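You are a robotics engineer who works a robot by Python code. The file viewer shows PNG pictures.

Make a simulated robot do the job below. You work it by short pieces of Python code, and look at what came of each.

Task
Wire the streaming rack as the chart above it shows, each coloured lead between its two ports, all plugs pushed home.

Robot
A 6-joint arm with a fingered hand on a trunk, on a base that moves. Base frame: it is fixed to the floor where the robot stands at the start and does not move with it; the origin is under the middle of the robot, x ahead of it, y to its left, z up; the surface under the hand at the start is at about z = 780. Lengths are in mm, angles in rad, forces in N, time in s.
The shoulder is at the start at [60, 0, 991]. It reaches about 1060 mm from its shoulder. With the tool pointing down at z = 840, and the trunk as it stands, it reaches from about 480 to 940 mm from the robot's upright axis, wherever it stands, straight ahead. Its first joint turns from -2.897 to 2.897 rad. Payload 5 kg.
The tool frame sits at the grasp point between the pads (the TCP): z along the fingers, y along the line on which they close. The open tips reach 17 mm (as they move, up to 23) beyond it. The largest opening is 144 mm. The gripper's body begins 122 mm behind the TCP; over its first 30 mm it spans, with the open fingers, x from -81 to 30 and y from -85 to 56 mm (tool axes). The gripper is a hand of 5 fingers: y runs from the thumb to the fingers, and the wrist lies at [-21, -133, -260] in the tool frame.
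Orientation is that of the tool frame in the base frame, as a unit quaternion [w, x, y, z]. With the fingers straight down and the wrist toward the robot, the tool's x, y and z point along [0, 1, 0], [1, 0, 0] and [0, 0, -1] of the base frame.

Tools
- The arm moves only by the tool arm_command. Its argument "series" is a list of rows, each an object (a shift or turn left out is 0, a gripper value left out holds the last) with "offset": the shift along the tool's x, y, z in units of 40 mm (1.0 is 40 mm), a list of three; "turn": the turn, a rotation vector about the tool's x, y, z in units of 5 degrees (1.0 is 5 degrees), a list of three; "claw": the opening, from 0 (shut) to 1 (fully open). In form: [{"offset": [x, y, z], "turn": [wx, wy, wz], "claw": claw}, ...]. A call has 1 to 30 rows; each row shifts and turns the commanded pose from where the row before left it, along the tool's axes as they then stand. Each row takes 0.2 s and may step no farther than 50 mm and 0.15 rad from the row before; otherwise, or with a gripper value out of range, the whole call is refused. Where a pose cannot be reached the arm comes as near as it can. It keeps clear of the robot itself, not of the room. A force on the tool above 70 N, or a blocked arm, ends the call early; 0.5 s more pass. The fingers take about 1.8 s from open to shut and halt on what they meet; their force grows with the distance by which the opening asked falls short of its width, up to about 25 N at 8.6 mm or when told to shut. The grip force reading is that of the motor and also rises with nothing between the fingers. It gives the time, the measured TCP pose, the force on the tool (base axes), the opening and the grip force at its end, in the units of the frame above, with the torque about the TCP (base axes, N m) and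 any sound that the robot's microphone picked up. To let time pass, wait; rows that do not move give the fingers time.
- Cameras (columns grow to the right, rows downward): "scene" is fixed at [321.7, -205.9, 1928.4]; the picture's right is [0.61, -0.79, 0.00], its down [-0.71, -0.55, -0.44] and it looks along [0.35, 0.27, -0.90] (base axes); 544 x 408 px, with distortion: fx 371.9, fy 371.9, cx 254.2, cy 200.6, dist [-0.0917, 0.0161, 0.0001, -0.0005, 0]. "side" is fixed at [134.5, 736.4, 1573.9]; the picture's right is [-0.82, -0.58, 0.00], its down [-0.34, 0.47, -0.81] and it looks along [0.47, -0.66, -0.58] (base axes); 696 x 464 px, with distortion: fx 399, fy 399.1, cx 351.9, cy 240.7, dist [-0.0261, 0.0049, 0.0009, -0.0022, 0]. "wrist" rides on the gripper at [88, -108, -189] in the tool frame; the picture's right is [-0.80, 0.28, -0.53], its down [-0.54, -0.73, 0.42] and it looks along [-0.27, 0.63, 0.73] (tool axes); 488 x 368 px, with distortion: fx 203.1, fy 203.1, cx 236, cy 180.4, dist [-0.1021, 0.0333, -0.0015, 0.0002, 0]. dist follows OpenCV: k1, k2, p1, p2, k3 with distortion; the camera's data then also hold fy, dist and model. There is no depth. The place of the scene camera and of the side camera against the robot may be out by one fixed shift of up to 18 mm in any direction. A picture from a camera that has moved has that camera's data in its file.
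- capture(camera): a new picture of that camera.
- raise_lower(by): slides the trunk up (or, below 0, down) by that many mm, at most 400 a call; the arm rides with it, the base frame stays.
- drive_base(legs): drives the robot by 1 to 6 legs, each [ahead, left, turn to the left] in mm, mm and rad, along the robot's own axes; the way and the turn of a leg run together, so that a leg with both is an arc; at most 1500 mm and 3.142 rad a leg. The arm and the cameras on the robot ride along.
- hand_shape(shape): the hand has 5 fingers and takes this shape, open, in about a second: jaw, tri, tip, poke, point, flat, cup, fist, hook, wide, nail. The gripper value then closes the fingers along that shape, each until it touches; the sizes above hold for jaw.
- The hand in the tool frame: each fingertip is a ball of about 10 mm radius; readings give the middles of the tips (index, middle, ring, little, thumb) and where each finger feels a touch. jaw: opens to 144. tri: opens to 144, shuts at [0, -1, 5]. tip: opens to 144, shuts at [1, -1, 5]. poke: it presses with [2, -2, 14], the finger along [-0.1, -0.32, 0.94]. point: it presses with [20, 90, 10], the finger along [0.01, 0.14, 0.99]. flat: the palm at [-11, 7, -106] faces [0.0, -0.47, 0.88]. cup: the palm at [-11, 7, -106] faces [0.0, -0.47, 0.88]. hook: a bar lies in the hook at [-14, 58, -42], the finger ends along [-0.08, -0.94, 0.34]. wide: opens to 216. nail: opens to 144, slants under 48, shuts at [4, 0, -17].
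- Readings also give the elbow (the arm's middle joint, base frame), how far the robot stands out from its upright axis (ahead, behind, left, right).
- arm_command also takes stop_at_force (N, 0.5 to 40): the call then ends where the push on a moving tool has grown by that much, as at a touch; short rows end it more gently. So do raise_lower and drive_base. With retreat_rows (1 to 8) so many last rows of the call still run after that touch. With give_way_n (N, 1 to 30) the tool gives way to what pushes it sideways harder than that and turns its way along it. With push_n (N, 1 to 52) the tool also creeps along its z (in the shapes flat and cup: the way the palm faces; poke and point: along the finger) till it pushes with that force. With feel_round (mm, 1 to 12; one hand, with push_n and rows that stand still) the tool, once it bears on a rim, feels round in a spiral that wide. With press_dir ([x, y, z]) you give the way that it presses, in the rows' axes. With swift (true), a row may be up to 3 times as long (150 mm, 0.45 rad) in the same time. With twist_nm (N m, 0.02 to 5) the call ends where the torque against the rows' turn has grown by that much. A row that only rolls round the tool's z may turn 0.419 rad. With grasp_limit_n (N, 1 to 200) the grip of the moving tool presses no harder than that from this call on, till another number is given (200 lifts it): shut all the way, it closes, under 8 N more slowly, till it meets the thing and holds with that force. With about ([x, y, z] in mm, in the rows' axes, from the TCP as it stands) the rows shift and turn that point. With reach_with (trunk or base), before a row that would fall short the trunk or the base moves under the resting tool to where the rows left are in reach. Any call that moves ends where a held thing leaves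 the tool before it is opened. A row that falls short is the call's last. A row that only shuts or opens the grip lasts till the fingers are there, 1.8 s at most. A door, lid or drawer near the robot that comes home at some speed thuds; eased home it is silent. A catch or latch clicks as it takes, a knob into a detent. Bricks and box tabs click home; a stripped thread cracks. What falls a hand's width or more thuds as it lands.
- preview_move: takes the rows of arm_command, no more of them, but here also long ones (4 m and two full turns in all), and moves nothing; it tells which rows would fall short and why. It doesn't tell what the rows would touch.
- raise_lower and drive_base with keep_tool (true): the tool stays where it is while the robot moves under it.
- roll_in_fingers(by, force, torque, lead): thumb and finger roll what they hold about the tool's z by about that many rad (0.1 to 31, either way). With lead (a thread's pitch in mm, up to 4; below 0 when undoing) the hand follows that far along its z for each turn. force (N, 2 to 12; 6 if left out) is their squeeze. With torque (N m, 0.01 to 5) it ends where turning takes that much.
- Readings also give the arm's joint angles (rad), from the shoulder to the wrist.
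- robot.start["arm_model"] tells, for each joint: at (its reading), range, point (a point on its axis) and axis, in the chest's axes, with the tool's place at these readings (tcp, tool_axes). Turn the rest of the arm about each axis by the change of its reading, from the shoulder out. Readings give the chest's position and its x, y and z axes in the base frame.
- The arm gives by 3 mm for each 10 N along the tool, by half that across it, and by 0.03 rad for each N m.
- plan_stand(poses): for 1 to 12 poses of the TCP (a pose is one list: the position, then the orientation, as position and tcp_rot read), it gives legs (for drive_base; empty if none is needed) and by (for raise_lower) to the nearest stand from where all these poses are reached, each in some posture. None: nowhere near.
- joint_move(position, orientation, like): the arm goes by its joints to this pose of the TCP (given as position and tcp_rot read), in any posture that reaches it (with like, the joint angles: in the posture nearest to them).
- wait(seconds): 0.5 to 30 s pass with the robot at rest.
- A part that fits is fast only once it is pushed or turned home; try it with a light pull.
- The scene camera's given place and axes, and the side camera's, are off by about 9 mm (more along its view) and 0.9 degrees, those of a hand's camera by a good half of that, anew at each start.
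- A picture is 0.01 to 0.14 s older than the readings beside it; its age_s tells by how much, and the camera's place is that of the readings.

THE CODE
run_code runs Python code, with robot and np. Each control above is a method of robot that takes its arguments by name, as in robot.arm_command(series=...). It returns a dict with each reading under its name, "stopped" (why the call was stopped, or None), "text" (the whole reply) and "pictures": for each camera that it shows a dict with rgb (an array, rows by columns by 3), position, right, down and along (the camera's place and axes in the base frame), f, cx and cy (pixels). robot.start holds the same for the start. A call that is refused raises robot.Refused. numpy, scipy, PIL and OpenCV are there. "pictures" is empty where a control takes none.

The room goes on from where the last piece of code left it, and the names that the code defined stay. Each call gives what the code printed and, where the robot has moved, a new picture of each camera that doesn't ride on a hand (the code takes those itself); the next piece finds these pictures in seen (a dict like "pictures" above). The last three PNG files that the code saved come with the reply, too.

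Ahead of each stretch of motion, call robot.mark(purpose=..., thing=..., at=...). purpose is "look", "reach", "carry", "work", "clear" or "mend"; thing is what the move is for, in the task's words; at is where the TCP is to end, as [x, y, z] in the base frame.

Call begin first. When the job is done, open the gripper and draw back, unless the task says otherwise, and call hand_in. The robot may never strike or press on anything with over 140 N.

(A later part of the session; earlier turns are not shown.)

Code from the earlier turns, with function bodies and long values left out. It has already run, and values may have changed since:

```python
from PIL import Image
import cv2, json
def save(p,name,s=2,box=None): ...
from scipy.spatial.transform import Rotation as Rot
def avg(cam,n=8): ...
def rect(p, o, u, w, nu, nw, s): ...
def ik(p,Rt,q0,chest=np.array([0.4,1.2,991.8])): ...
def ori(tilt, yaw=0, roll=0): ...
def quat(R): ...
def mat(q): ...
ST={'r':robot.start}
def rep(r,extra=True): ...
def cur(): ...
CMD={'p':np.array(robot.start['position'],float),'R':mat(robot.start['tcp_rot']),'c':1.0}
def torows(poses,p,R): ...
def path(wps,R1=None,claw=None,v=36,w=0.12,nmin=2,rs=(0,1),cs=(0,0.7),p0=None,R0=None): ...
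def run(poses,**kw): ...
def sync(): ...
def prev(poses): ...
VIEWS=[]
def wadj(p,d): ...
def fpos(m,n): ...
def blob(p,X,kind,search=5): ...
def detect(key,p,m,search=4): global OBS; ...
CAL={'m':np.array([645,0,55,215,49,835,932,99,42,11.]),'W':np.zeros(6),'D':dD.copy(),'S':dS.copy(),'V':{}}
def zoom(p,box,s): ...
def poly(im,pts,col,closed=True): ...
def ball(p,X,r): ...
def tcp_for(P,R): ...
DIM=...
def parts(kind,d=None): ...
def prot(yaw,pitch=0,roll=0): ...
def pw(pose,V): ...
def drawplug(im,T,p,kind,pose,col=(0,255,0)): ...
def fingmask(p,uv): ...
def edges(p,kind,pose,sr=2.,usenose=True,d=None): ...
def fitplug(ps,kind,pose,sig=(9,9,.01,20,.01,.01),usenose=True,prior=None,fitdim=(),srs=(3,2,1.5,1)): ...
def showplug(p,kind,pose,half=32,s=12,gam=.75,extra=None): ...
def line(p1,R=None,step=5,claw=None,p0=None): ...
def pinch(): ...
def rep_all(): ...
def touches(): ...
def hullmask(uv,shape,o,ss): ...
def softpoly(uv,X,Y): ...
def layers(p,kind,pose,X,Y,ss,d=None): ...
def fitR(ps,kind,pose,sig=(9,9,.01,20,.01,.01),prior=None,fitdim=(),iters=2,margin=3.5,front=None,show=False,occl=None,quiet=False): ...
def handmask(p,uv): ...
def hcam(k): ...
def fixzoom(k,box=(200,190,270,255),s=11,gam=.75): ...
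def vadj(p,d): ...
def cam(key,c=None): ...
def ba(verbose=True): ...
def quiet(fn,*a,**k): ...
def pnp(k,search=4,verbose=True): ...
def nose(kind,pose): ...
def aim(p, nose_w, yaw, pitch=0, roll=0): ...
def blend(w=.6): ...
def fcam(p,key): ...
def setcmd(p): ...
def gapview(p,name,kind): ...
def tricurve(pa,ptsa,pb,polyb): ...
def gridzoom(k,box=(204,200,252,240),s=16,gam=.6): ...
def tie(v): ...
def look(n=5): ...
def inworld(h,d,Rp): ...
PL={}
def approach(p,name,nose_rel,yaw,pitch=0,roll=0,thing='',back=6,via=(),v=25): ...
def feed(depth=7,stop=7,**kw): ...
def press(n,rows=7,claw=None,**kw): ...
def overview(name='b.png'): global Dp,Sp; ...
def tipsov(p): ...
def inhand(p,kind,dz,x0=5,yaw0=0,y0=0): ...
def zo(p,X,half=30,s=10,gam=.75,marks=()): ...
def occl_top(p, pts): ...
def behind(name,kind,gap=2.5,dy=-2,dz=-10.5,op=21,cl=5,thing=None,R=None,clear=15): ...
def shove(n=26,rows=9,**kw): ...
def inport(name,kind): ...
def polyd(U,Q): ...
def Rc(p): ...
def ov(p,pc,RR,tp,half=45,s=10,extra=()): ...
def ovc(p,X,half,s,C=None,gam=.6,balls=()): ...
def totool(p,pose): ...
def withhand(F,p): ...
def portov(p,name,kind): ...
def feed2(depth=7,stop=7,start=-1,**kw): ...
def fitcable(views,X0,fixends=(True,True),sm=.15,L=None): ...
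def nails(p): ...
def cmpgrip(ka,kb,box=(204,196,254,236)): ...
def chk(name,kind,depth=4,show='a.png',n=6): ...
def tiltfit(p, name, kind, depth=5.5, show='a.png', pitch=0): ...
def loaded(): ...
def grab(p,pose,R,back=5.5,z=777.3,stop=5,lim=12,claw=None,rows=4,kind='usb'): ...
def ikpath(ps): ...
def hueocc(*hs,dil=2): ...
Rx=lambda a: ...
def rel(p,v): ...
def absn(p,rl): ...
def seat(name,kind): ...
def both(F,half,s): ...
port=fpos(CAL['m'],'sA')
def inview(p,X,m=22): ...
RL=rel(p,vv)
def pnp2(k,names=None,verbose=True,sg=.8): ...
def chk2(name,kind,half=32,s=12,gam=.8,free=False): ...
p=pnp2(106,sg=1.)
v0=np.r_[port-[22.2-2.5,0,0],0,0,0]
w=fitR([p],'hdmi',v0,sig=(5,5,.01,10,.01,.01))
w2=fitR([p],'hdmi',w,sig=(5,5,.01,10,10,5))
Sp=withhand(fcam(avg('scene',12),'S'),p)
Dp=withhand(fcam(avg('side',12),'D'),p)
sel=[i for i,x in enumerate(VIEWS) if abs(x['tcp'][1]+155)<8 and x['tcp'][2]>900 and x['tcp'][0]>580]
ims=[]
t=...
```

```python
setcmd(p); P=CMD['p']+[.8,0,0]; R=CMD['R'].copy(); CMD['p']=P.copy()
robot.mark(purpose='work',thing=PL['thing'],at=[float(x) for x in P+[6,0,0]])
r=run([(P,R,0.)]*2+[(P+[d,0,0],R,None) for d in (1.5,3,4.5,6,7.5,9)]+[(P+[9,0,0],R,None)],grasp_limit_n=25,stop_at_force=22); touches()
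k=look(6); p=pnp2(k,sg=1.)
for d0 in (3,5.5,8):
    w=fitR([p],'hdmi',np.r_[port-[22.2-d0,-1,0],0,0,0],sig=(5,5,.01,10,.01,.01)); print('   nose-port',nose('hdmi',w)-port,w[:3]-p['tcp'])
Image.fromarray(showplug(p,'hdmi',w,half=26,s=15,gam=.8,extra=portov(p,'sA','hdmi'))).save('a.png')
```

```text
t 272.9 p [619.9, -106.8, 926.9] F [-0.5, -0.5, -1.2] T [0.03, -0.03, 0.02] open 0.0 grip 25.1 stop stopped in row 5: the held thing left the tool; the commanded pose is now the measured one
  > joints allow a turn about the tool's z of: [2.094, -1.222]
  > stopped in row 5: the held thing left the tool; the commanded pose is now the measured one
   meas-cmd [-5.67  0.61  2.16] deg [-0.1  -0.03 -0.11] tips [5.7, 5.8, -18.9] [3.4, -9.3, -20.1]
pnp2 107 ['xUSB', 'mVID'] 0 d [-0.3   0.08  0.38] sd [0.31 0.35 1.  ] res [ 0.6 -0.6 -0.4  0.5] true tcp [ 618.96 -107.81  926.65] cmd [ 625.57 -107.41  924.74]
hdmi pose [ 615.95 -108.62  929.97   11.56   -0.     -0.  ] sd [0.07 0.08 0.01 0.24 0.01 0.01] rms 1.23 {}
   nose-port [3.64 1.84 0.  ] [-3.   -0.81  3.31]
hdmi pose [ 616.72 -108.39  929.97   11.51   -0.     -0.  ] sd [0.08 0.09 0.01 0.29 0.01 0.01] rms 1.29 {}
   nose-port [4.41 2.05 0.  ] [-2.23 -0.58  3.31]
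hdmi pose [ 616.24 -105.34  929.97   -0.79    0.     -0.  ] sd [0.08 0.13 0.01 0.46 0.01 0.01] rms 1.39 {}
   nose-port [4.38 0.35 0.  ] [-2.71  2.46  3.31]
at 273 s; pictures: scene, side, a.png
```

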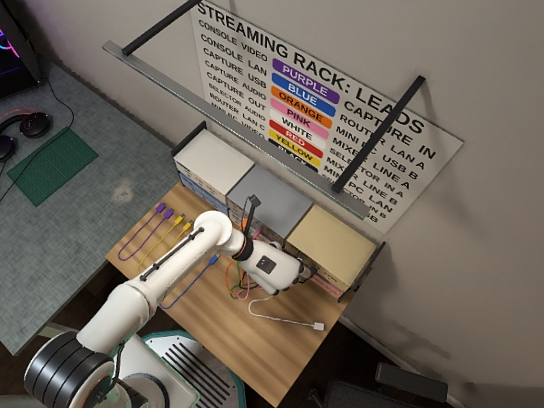

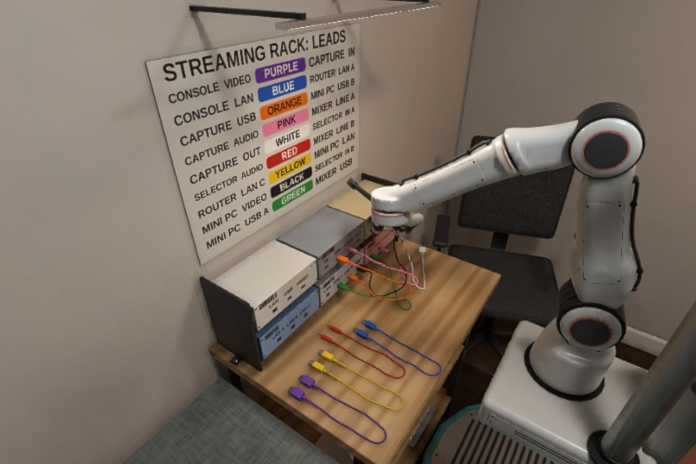

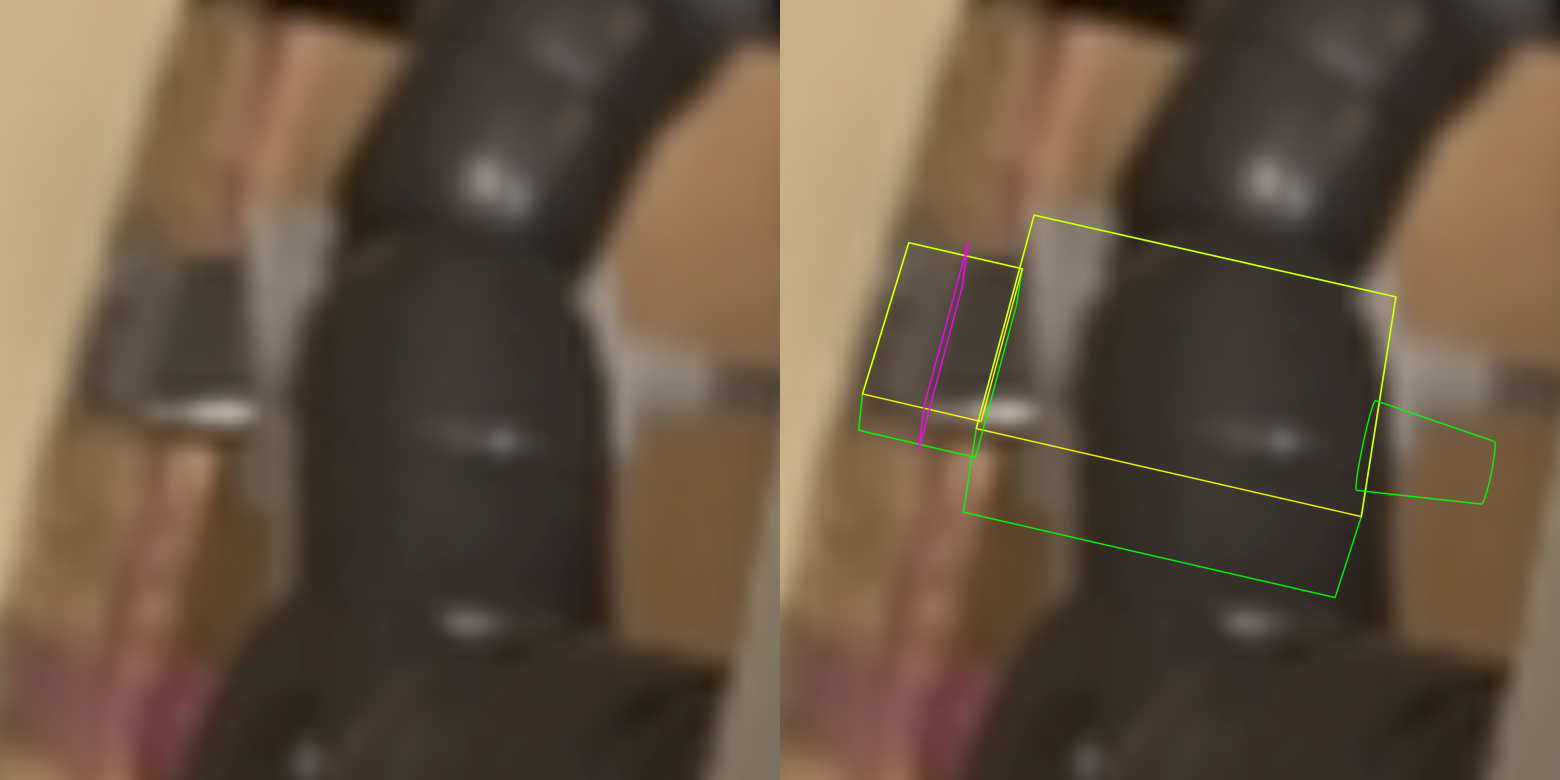

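```python
Sp=withhand(fcam(avg('scene',12),'S'),p);Dp=withhand(fcam(avg('side',12),'D'),p)
def frompivot(depth,dy,dz,yaw,pitch,roll,kind='hdmi'):
    n=port+[depth,dy,dz]; return np.r_[n-prot(yaw,pitch,roll)@[DIM[kind]['L']/2+DIM[kind]['nl'],0,0],yaw,pitch,roll]
ims=[]
for a in ((3.5,1.5,0,13,0,0),(3.5,1.5,.5,17,8,0),(3.5,1.5,.5,20,14,0)):
    ims.append(showplug(p,'hdmi',frompivot(*a),half=26,s=10,gam=.7,extra=portov(p,'sA','hdmi')))
Image.fromarray(np.vstack(ims)).save('a.png')
w=frompivot(3.5,1.5,.5,17,8,0)
Image.fromarray(np.vstack([showplug(Sp,'hdmi',w,half=20,s=19),showplug(Dp,'hdmi',w,half=20,s=19)])).save('b.png'); save(p,'c.png',3)
print(nails(p), ST['r']['text'])
```

```text
[array([ 619.53, -105.12,  937.81]), array([ 617.42, -104.92,  936.88])] time: 272.9
position: [619.9, -106.8, 926.9]
tcp_rot: [0.079, 0.966, -0.037, 0.243]
contact_force: [-0.5, -0.5, -1.2]
torque: [0.03, -0.03, 0.02]
opening: 0.0
grasp_force: 25.1
shape: nail
fingertips: [[5.7, 5.8, -18.9], [-12.3, -3.2, -83.0], [-35.7, -5.6, -92.9], [-53.5, -7.0, -99.8], [3.4, -9.3, -20.1]]
joint angles: [-0.157, 0.131, 0.0, 2.072, -1.44, 1.21, 2.304]
elbow: [144.4, 13.9, 1336.8]
joints allow a turn about the tool's z of: [2.094, -1.222]
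trunk travel left (down, up): [-400.0, 190.0]
robot x, y, heading: [1.5, 0.7, -0.003]
stands out: [631.0, 319.0, 319.0, 319.0]
chest position: [0.0, -0.2, 990.2]
chest axes: [[1.0, 0.0, -0.0008], [0.0, 1.0, -0.0004], [0.0008, 0.0004, 1.0]]
stopped in row 5: the held thing left the tool; the commanded pose is now the measured one
at 273 s; pictures: a.png, b.png, c.png
```

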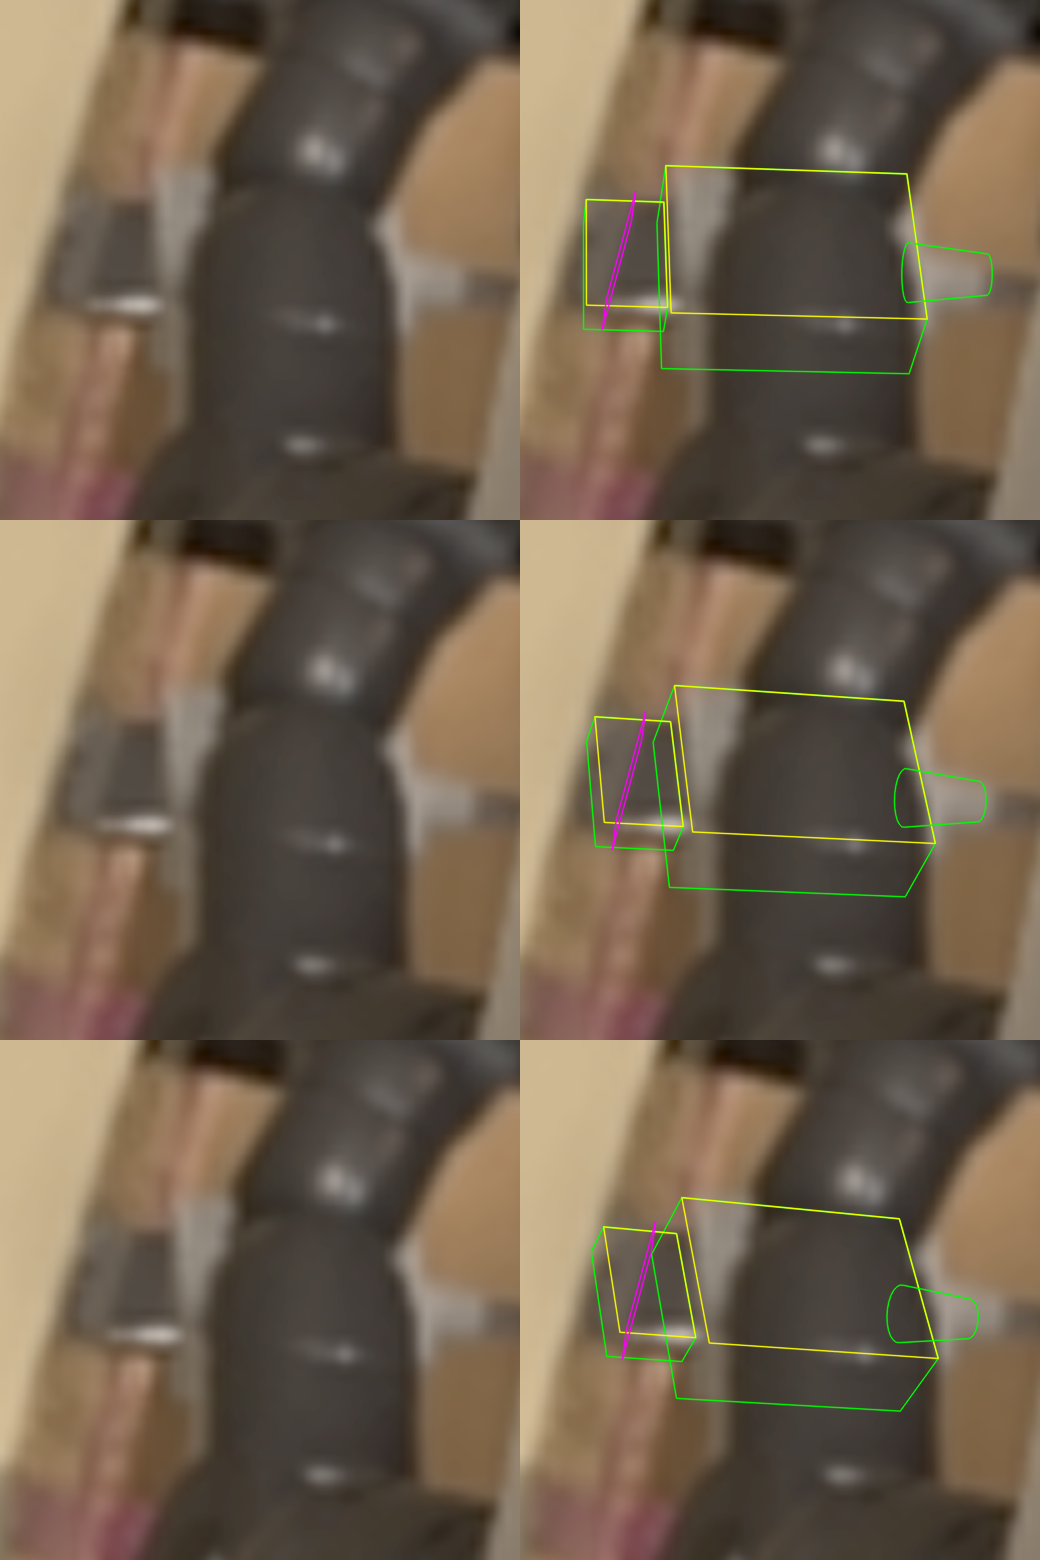

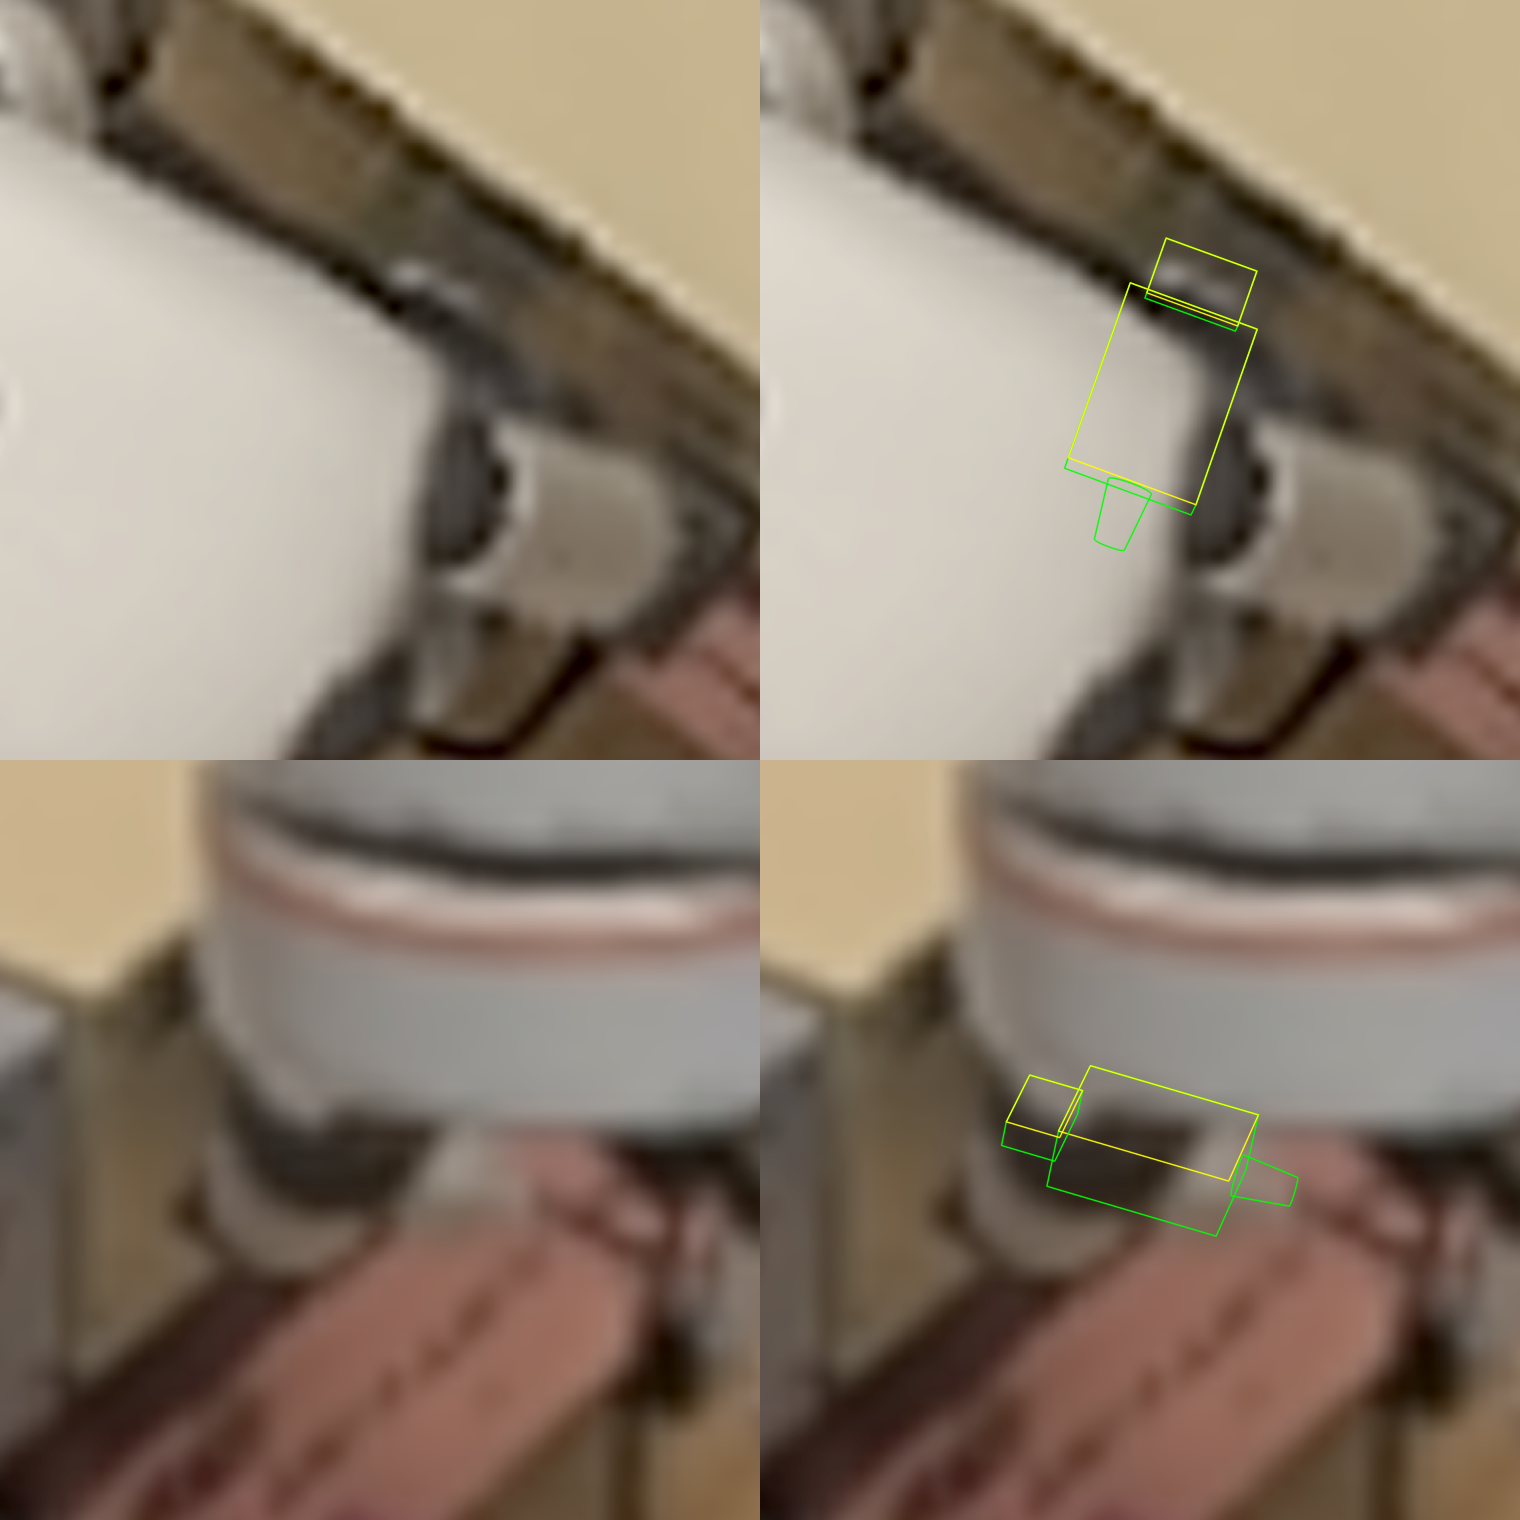

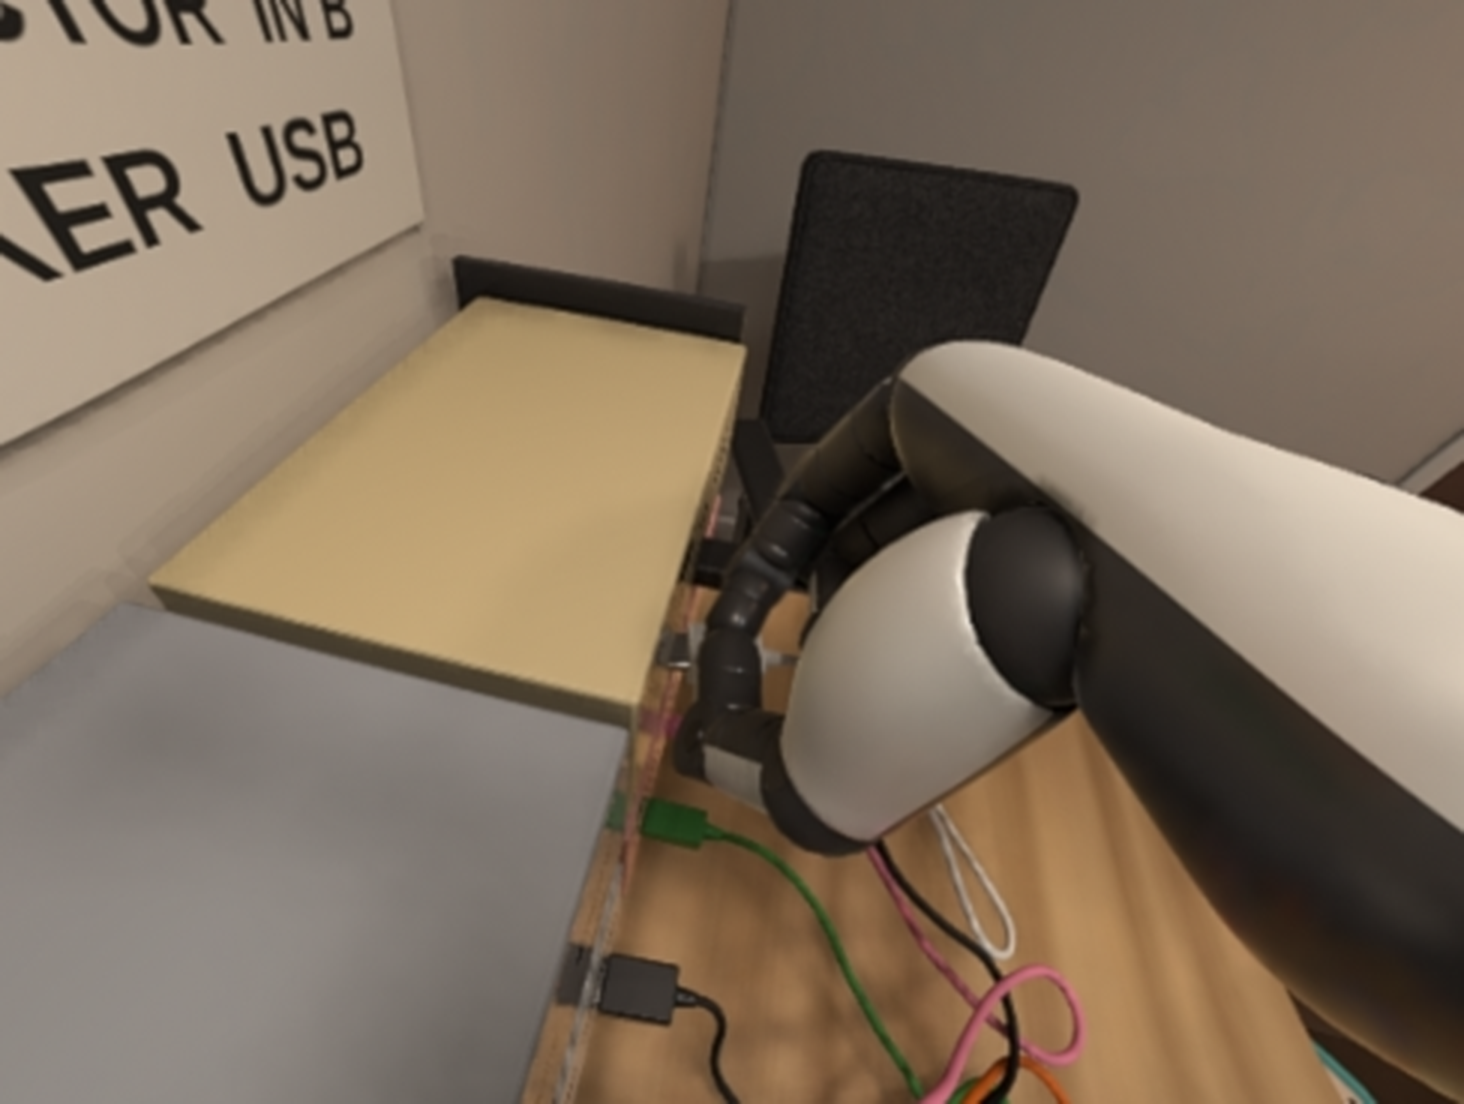

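```python
sync(); CMD['p']=np.array([619.2,-107.5,926.7]); CMD['c']=0.; P=CMD['p'].copy(); R=CMD['R'].copy()
R2=Rx(-8)@ori(27,0)
robot.mark(purpose='mend',thing='white lead, first plug cocked in selector IN A',at=[588.,-114.,918.])
ps=path([P+[-3,0,6],[604,-111,936],[589,-114,934],[588,-114,926],[588,-114,918.5]],R2,claw=21/140,v=12,cs=(0.15,0.55),rs=(0.1,0.7))
print(len(ps)); r=run(ps,grasp_limit_n=12); touches()
k=look(6); p=pnp2(k,sg=1.)
w=fitR([p],'hdmi',frompivot(3.5,1.5,0,13,2,0),sig=(3,3,.6,10,8,3)); print('   nose-port',nose('hdmi',w)-port)
Image.fromarray(showplug(p,'hdmi',w,half=36,s=11,gam=.8,extra=portov(p,'sA','hdmi'))).save('a.png')
Sp=withhand(fcam(avg('scene',12),'S'),p);Dp=withhand(fcam(avg('side',12),'D'),p)
Image.fromarray(np.vstack([showplug(Sp,'hdmi',w,half=16,s=24),showplug(Dp,'hdmi',w,half=16,s=24)])).save('b.png'); print(nails(p))
```

```text
6
t 274.9 p [589.4, -113.1, 918.2] F [0.0, 0.0, 0.8] T [0.0, -0.03, 0.0] open 21.4 grip 0.0 stop None
  > joints allow a turn about the tool's z of: [2.443, -1.047]
   meas-cmd [ 1.4  0.9 -0.3] deg [-0.01 -0.13 -0.03] tips [4.2, 21.0, -15.8] [2.8, -21.7, -17.8]
pnp2 108 ['xUSB', 'mVID', 'sB', 'xA'] 3 d [-0.22 -0.23  0.23] sd [0.19 0.22 0.5 ] res [-0.1 -0.4  0.2  1.4 -0.8 -0.6  0.1  0.3 -0.8 -0.3  1.1 -0.8  0.1  1.2] true tcp [ 588.52 -114.14  917.25] cmd [ 588.  -114.   918.5]
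hdmi pose [ 614.24 -105.49  931.7    10.86    8.28   -2.51] sd [0.04 0.07 0.1  0.11 0.11 0.4 ] rms 1.66 {}
   nose-port [1.75 4.66 4.93]
[array([ 589.14, -126.9 ,  927.07]), array([587.51, -99.43, 923.51])]
at 275 s; pictures: scene, side, a.png, b.png
```

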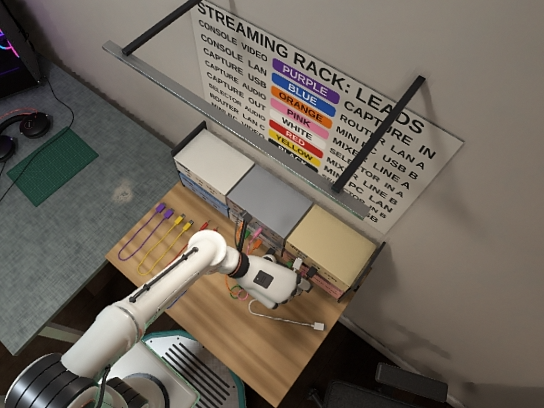

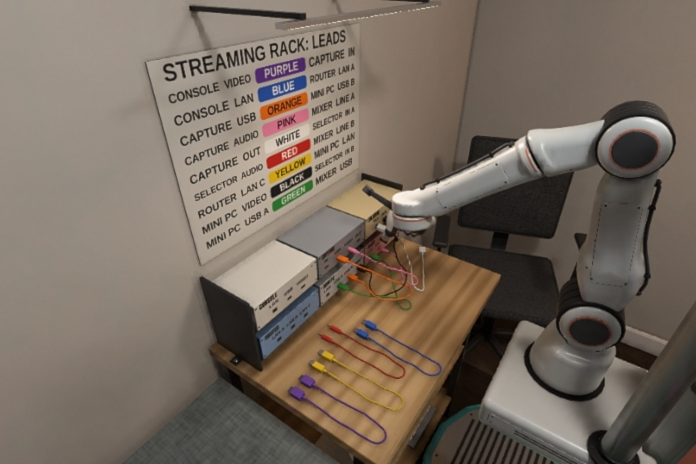

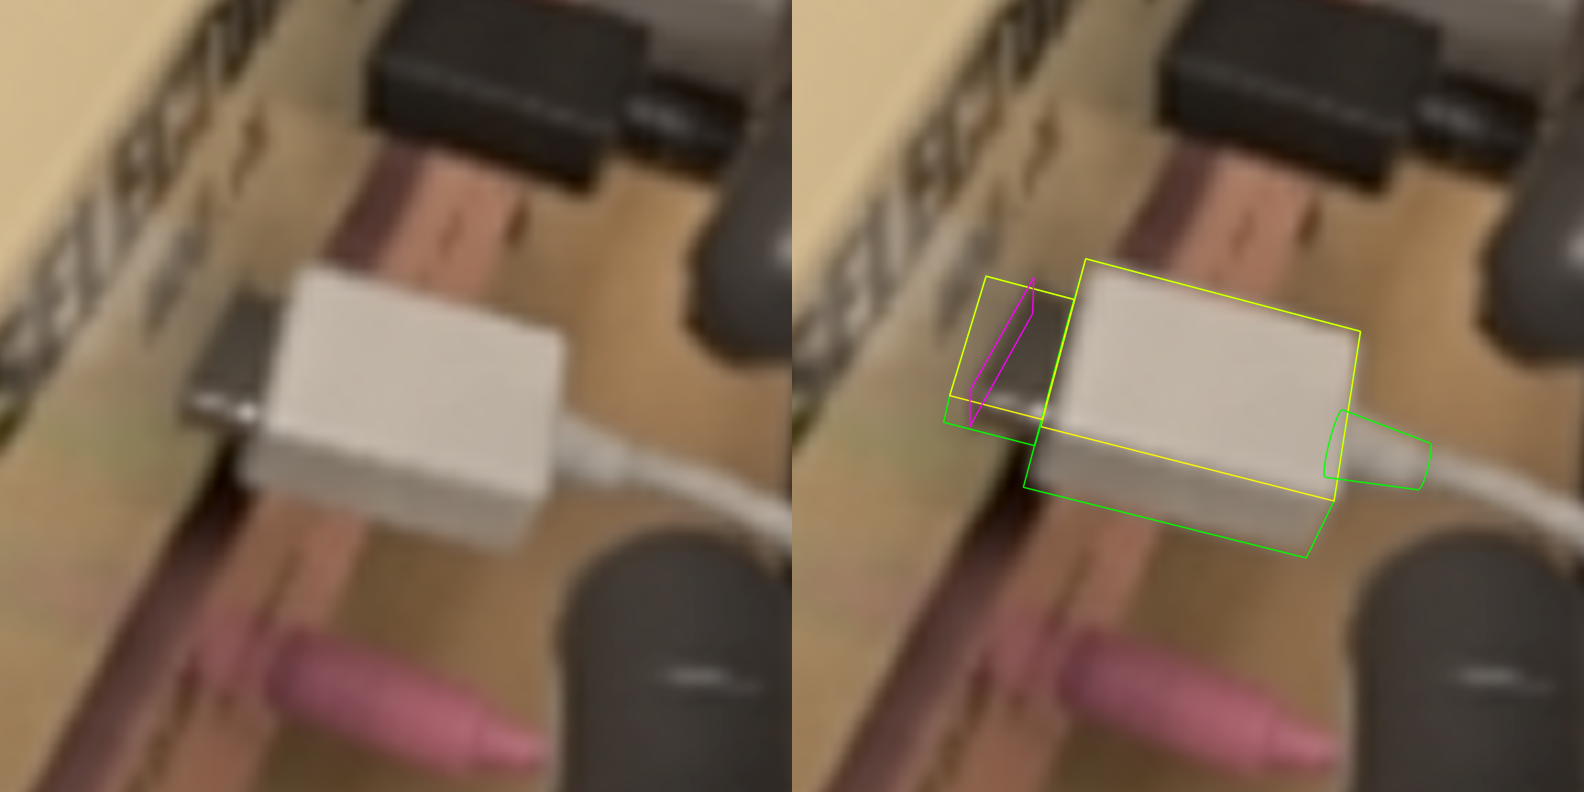

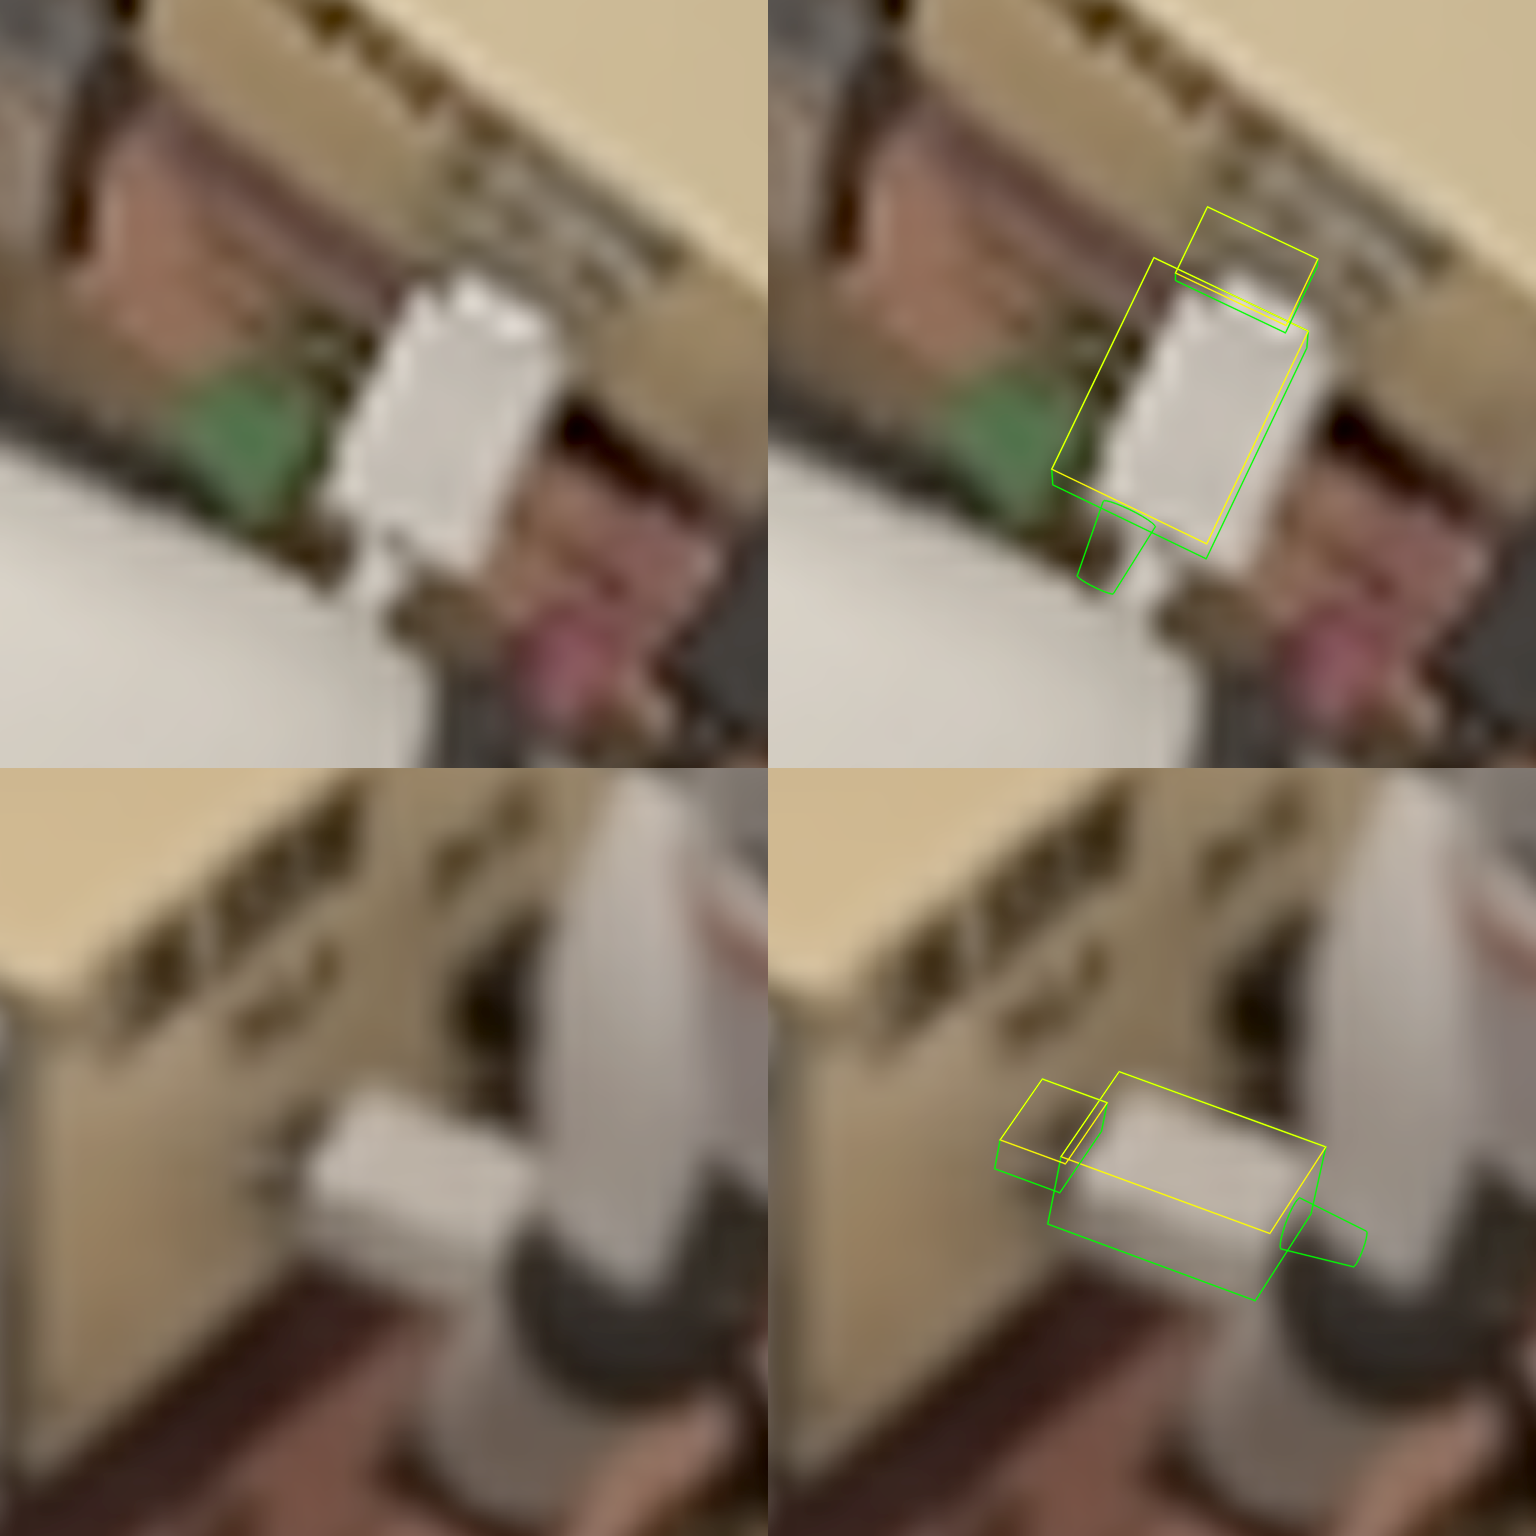

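```python
def pri(v):
    n=nose('hdmi',v)-port; return [(n[1]-.8)/.05,(n[2]-.3)/.05]
w=fitR([p,Sp,Dp],'hdmi',frompivot(2.5,1.,0.3,12,9,0),sig=(3,3,3,10,10,3),prior=pri,margin=2.5); print('   nose-port',nose('hdmi',w)-port)
print('rear',pw(w,np.array([[-13.6,0,0],[-22.6,0,0],[-30,0,0],[-40,0,0]])))
Image.fromarray(showplug(p,'hdmi',w,half=36,s=11,gam=.8,extra=portov(p,'sA','hdmi'))).save('a.png')
Image.fromarray(np.vstack([showplug(Sp,'hdmi',w,half=16,s=24),showplug(Dp,'hdmi',w,half=16,s=24)])).save('b.png')
```

```text
hdmi pose [ 614.72 -109.6   926.38   11.63    9.91   -4.42] sd [0.05 0.07 0.1  0.2  0.29 0.43] rms 1.67 {}
   nose-port [2.08 0.81 0.24]
rear [[ 601.6  -112.3   924.04]
 [ 592.92 -114.09  922.49]
 [ 585.78 -115.56  921.22]
 [ 576.13 -117.54  919.5 ]]
at 275 s; pictures: a.png, b.png
```

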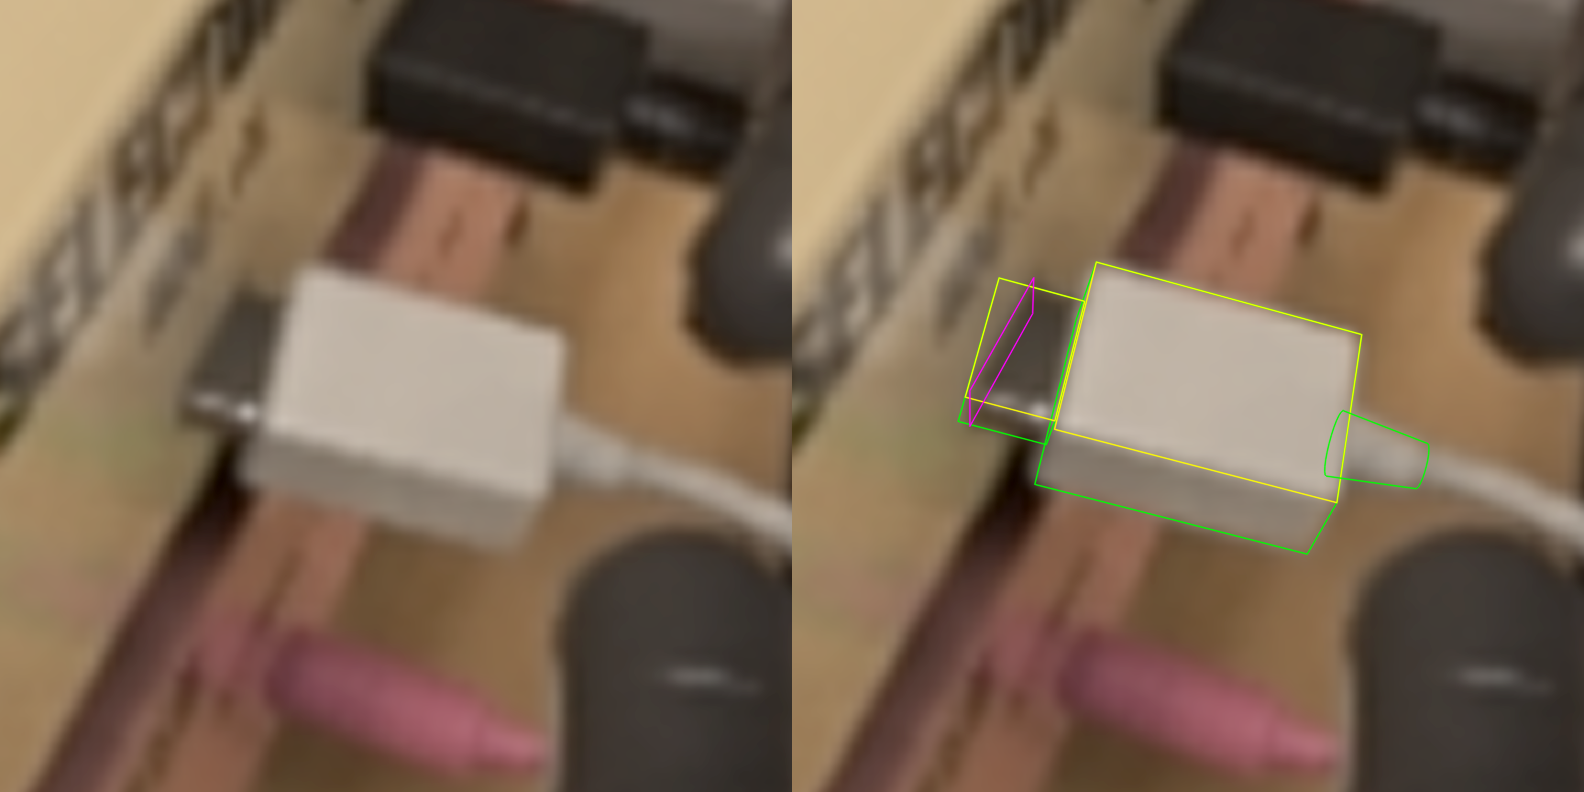

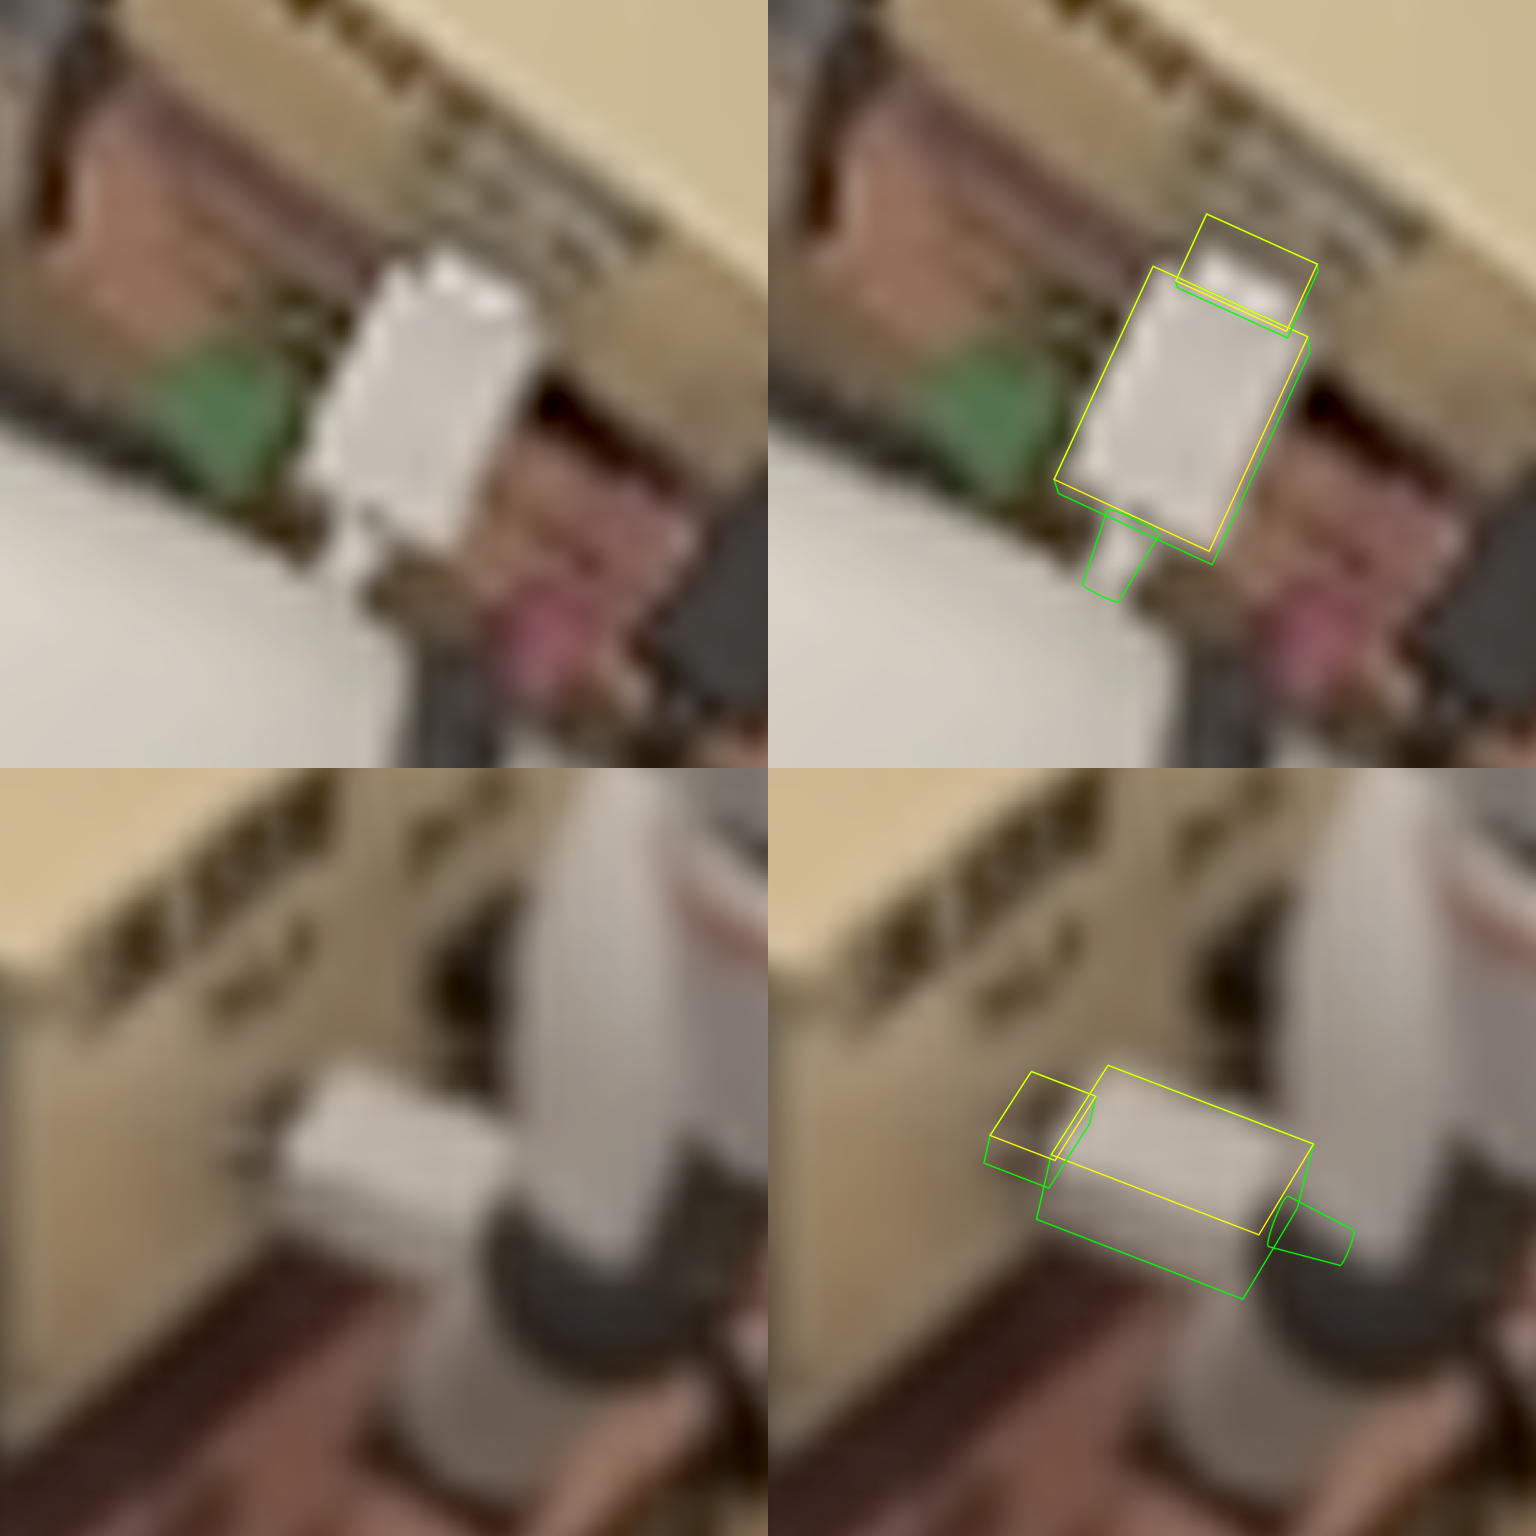

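```python
sel=[i for i,x in enumerate(VIEWS) if abs(x['tcp'][1]-80)<12 and x['tcp'][2]>895 and x['tcp'][0]>580]
print(sel)
ims=[]
for i in sel:
    c=cam(i); t=c['tips']; e=Rot.from_matrix(c['R']@ori(0,0).T).as_euler('ZYX',degrees=True)
    print(i,c['tcp'],e,t[0],t[4],[x.round(1) for x in nails(c)])
    im=fixzoom(i,(196,186,266,246),6,.7).copy(); cv2.putText(im,str(i),(5,20),0,.7,(0,255,255),2); ims.append(im)
while len(ims)%4: ims.append(ims[0]*0)
Image.fromarray(np.vstack([np.hstack(ims[i:i+4]) for i in range(0,len(ims),4)])).save('a.png')
```

```text
[34, 35, 36, 37, 38, 39]
34 [612.35  80.02 924.97] [  0.59 -18.11  -0.23] [  4.8  13.2 -16.5] [  2.  -17.5 -17.2] [array([614.6,  73.9, 933.6]), array([611.9,  89.5, 932.4])]
35 [614.52  79.   925.71] [  0.72 -17.65  -0.64] [  9.2  14.  -15.3] [  1.6 -15.4 -16.7] [array([621.4,  72.2, 934.6]), array([613.9,  86.5, 932.5])]
36 [618.39  80.3  925.8 ] [  1.11 -17.6   -0.62] [  4.1  14.2 -15.1] [  5.2 -17.2 -16.7] [array([620.6,  73.2, 932.9]), array([621.2,  89.6, 933.7])]
37 [593.27  79.57 920.83] [ -0.35 -15.46   0.5 ] [  4.4   9.5 -16.8] [  3.  -12.4 -19. ] [array([595.4,  77. , 929.5]), array([593.8,  83.9, 930.3])]
38 [596.34  79.43 915.78] [ -0.27 -14.97   0.47] [  4.5  12.2 -15.1] [  1.3 -14.4 -18.3] [array([599.1,  74.2, 922.8]), array([595.5,  85.8, 924.2])]
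39 [593.96  76.3  916.96] [ -0.41 -15.09   0.56] [  3.3  19.  -13.9] [  9.3 -18.7 -20.9] [array([595.8,  64.2, 922.4]), array([600.1,  86.8, 930. ])]
at 275 s; pictures: a.png
```

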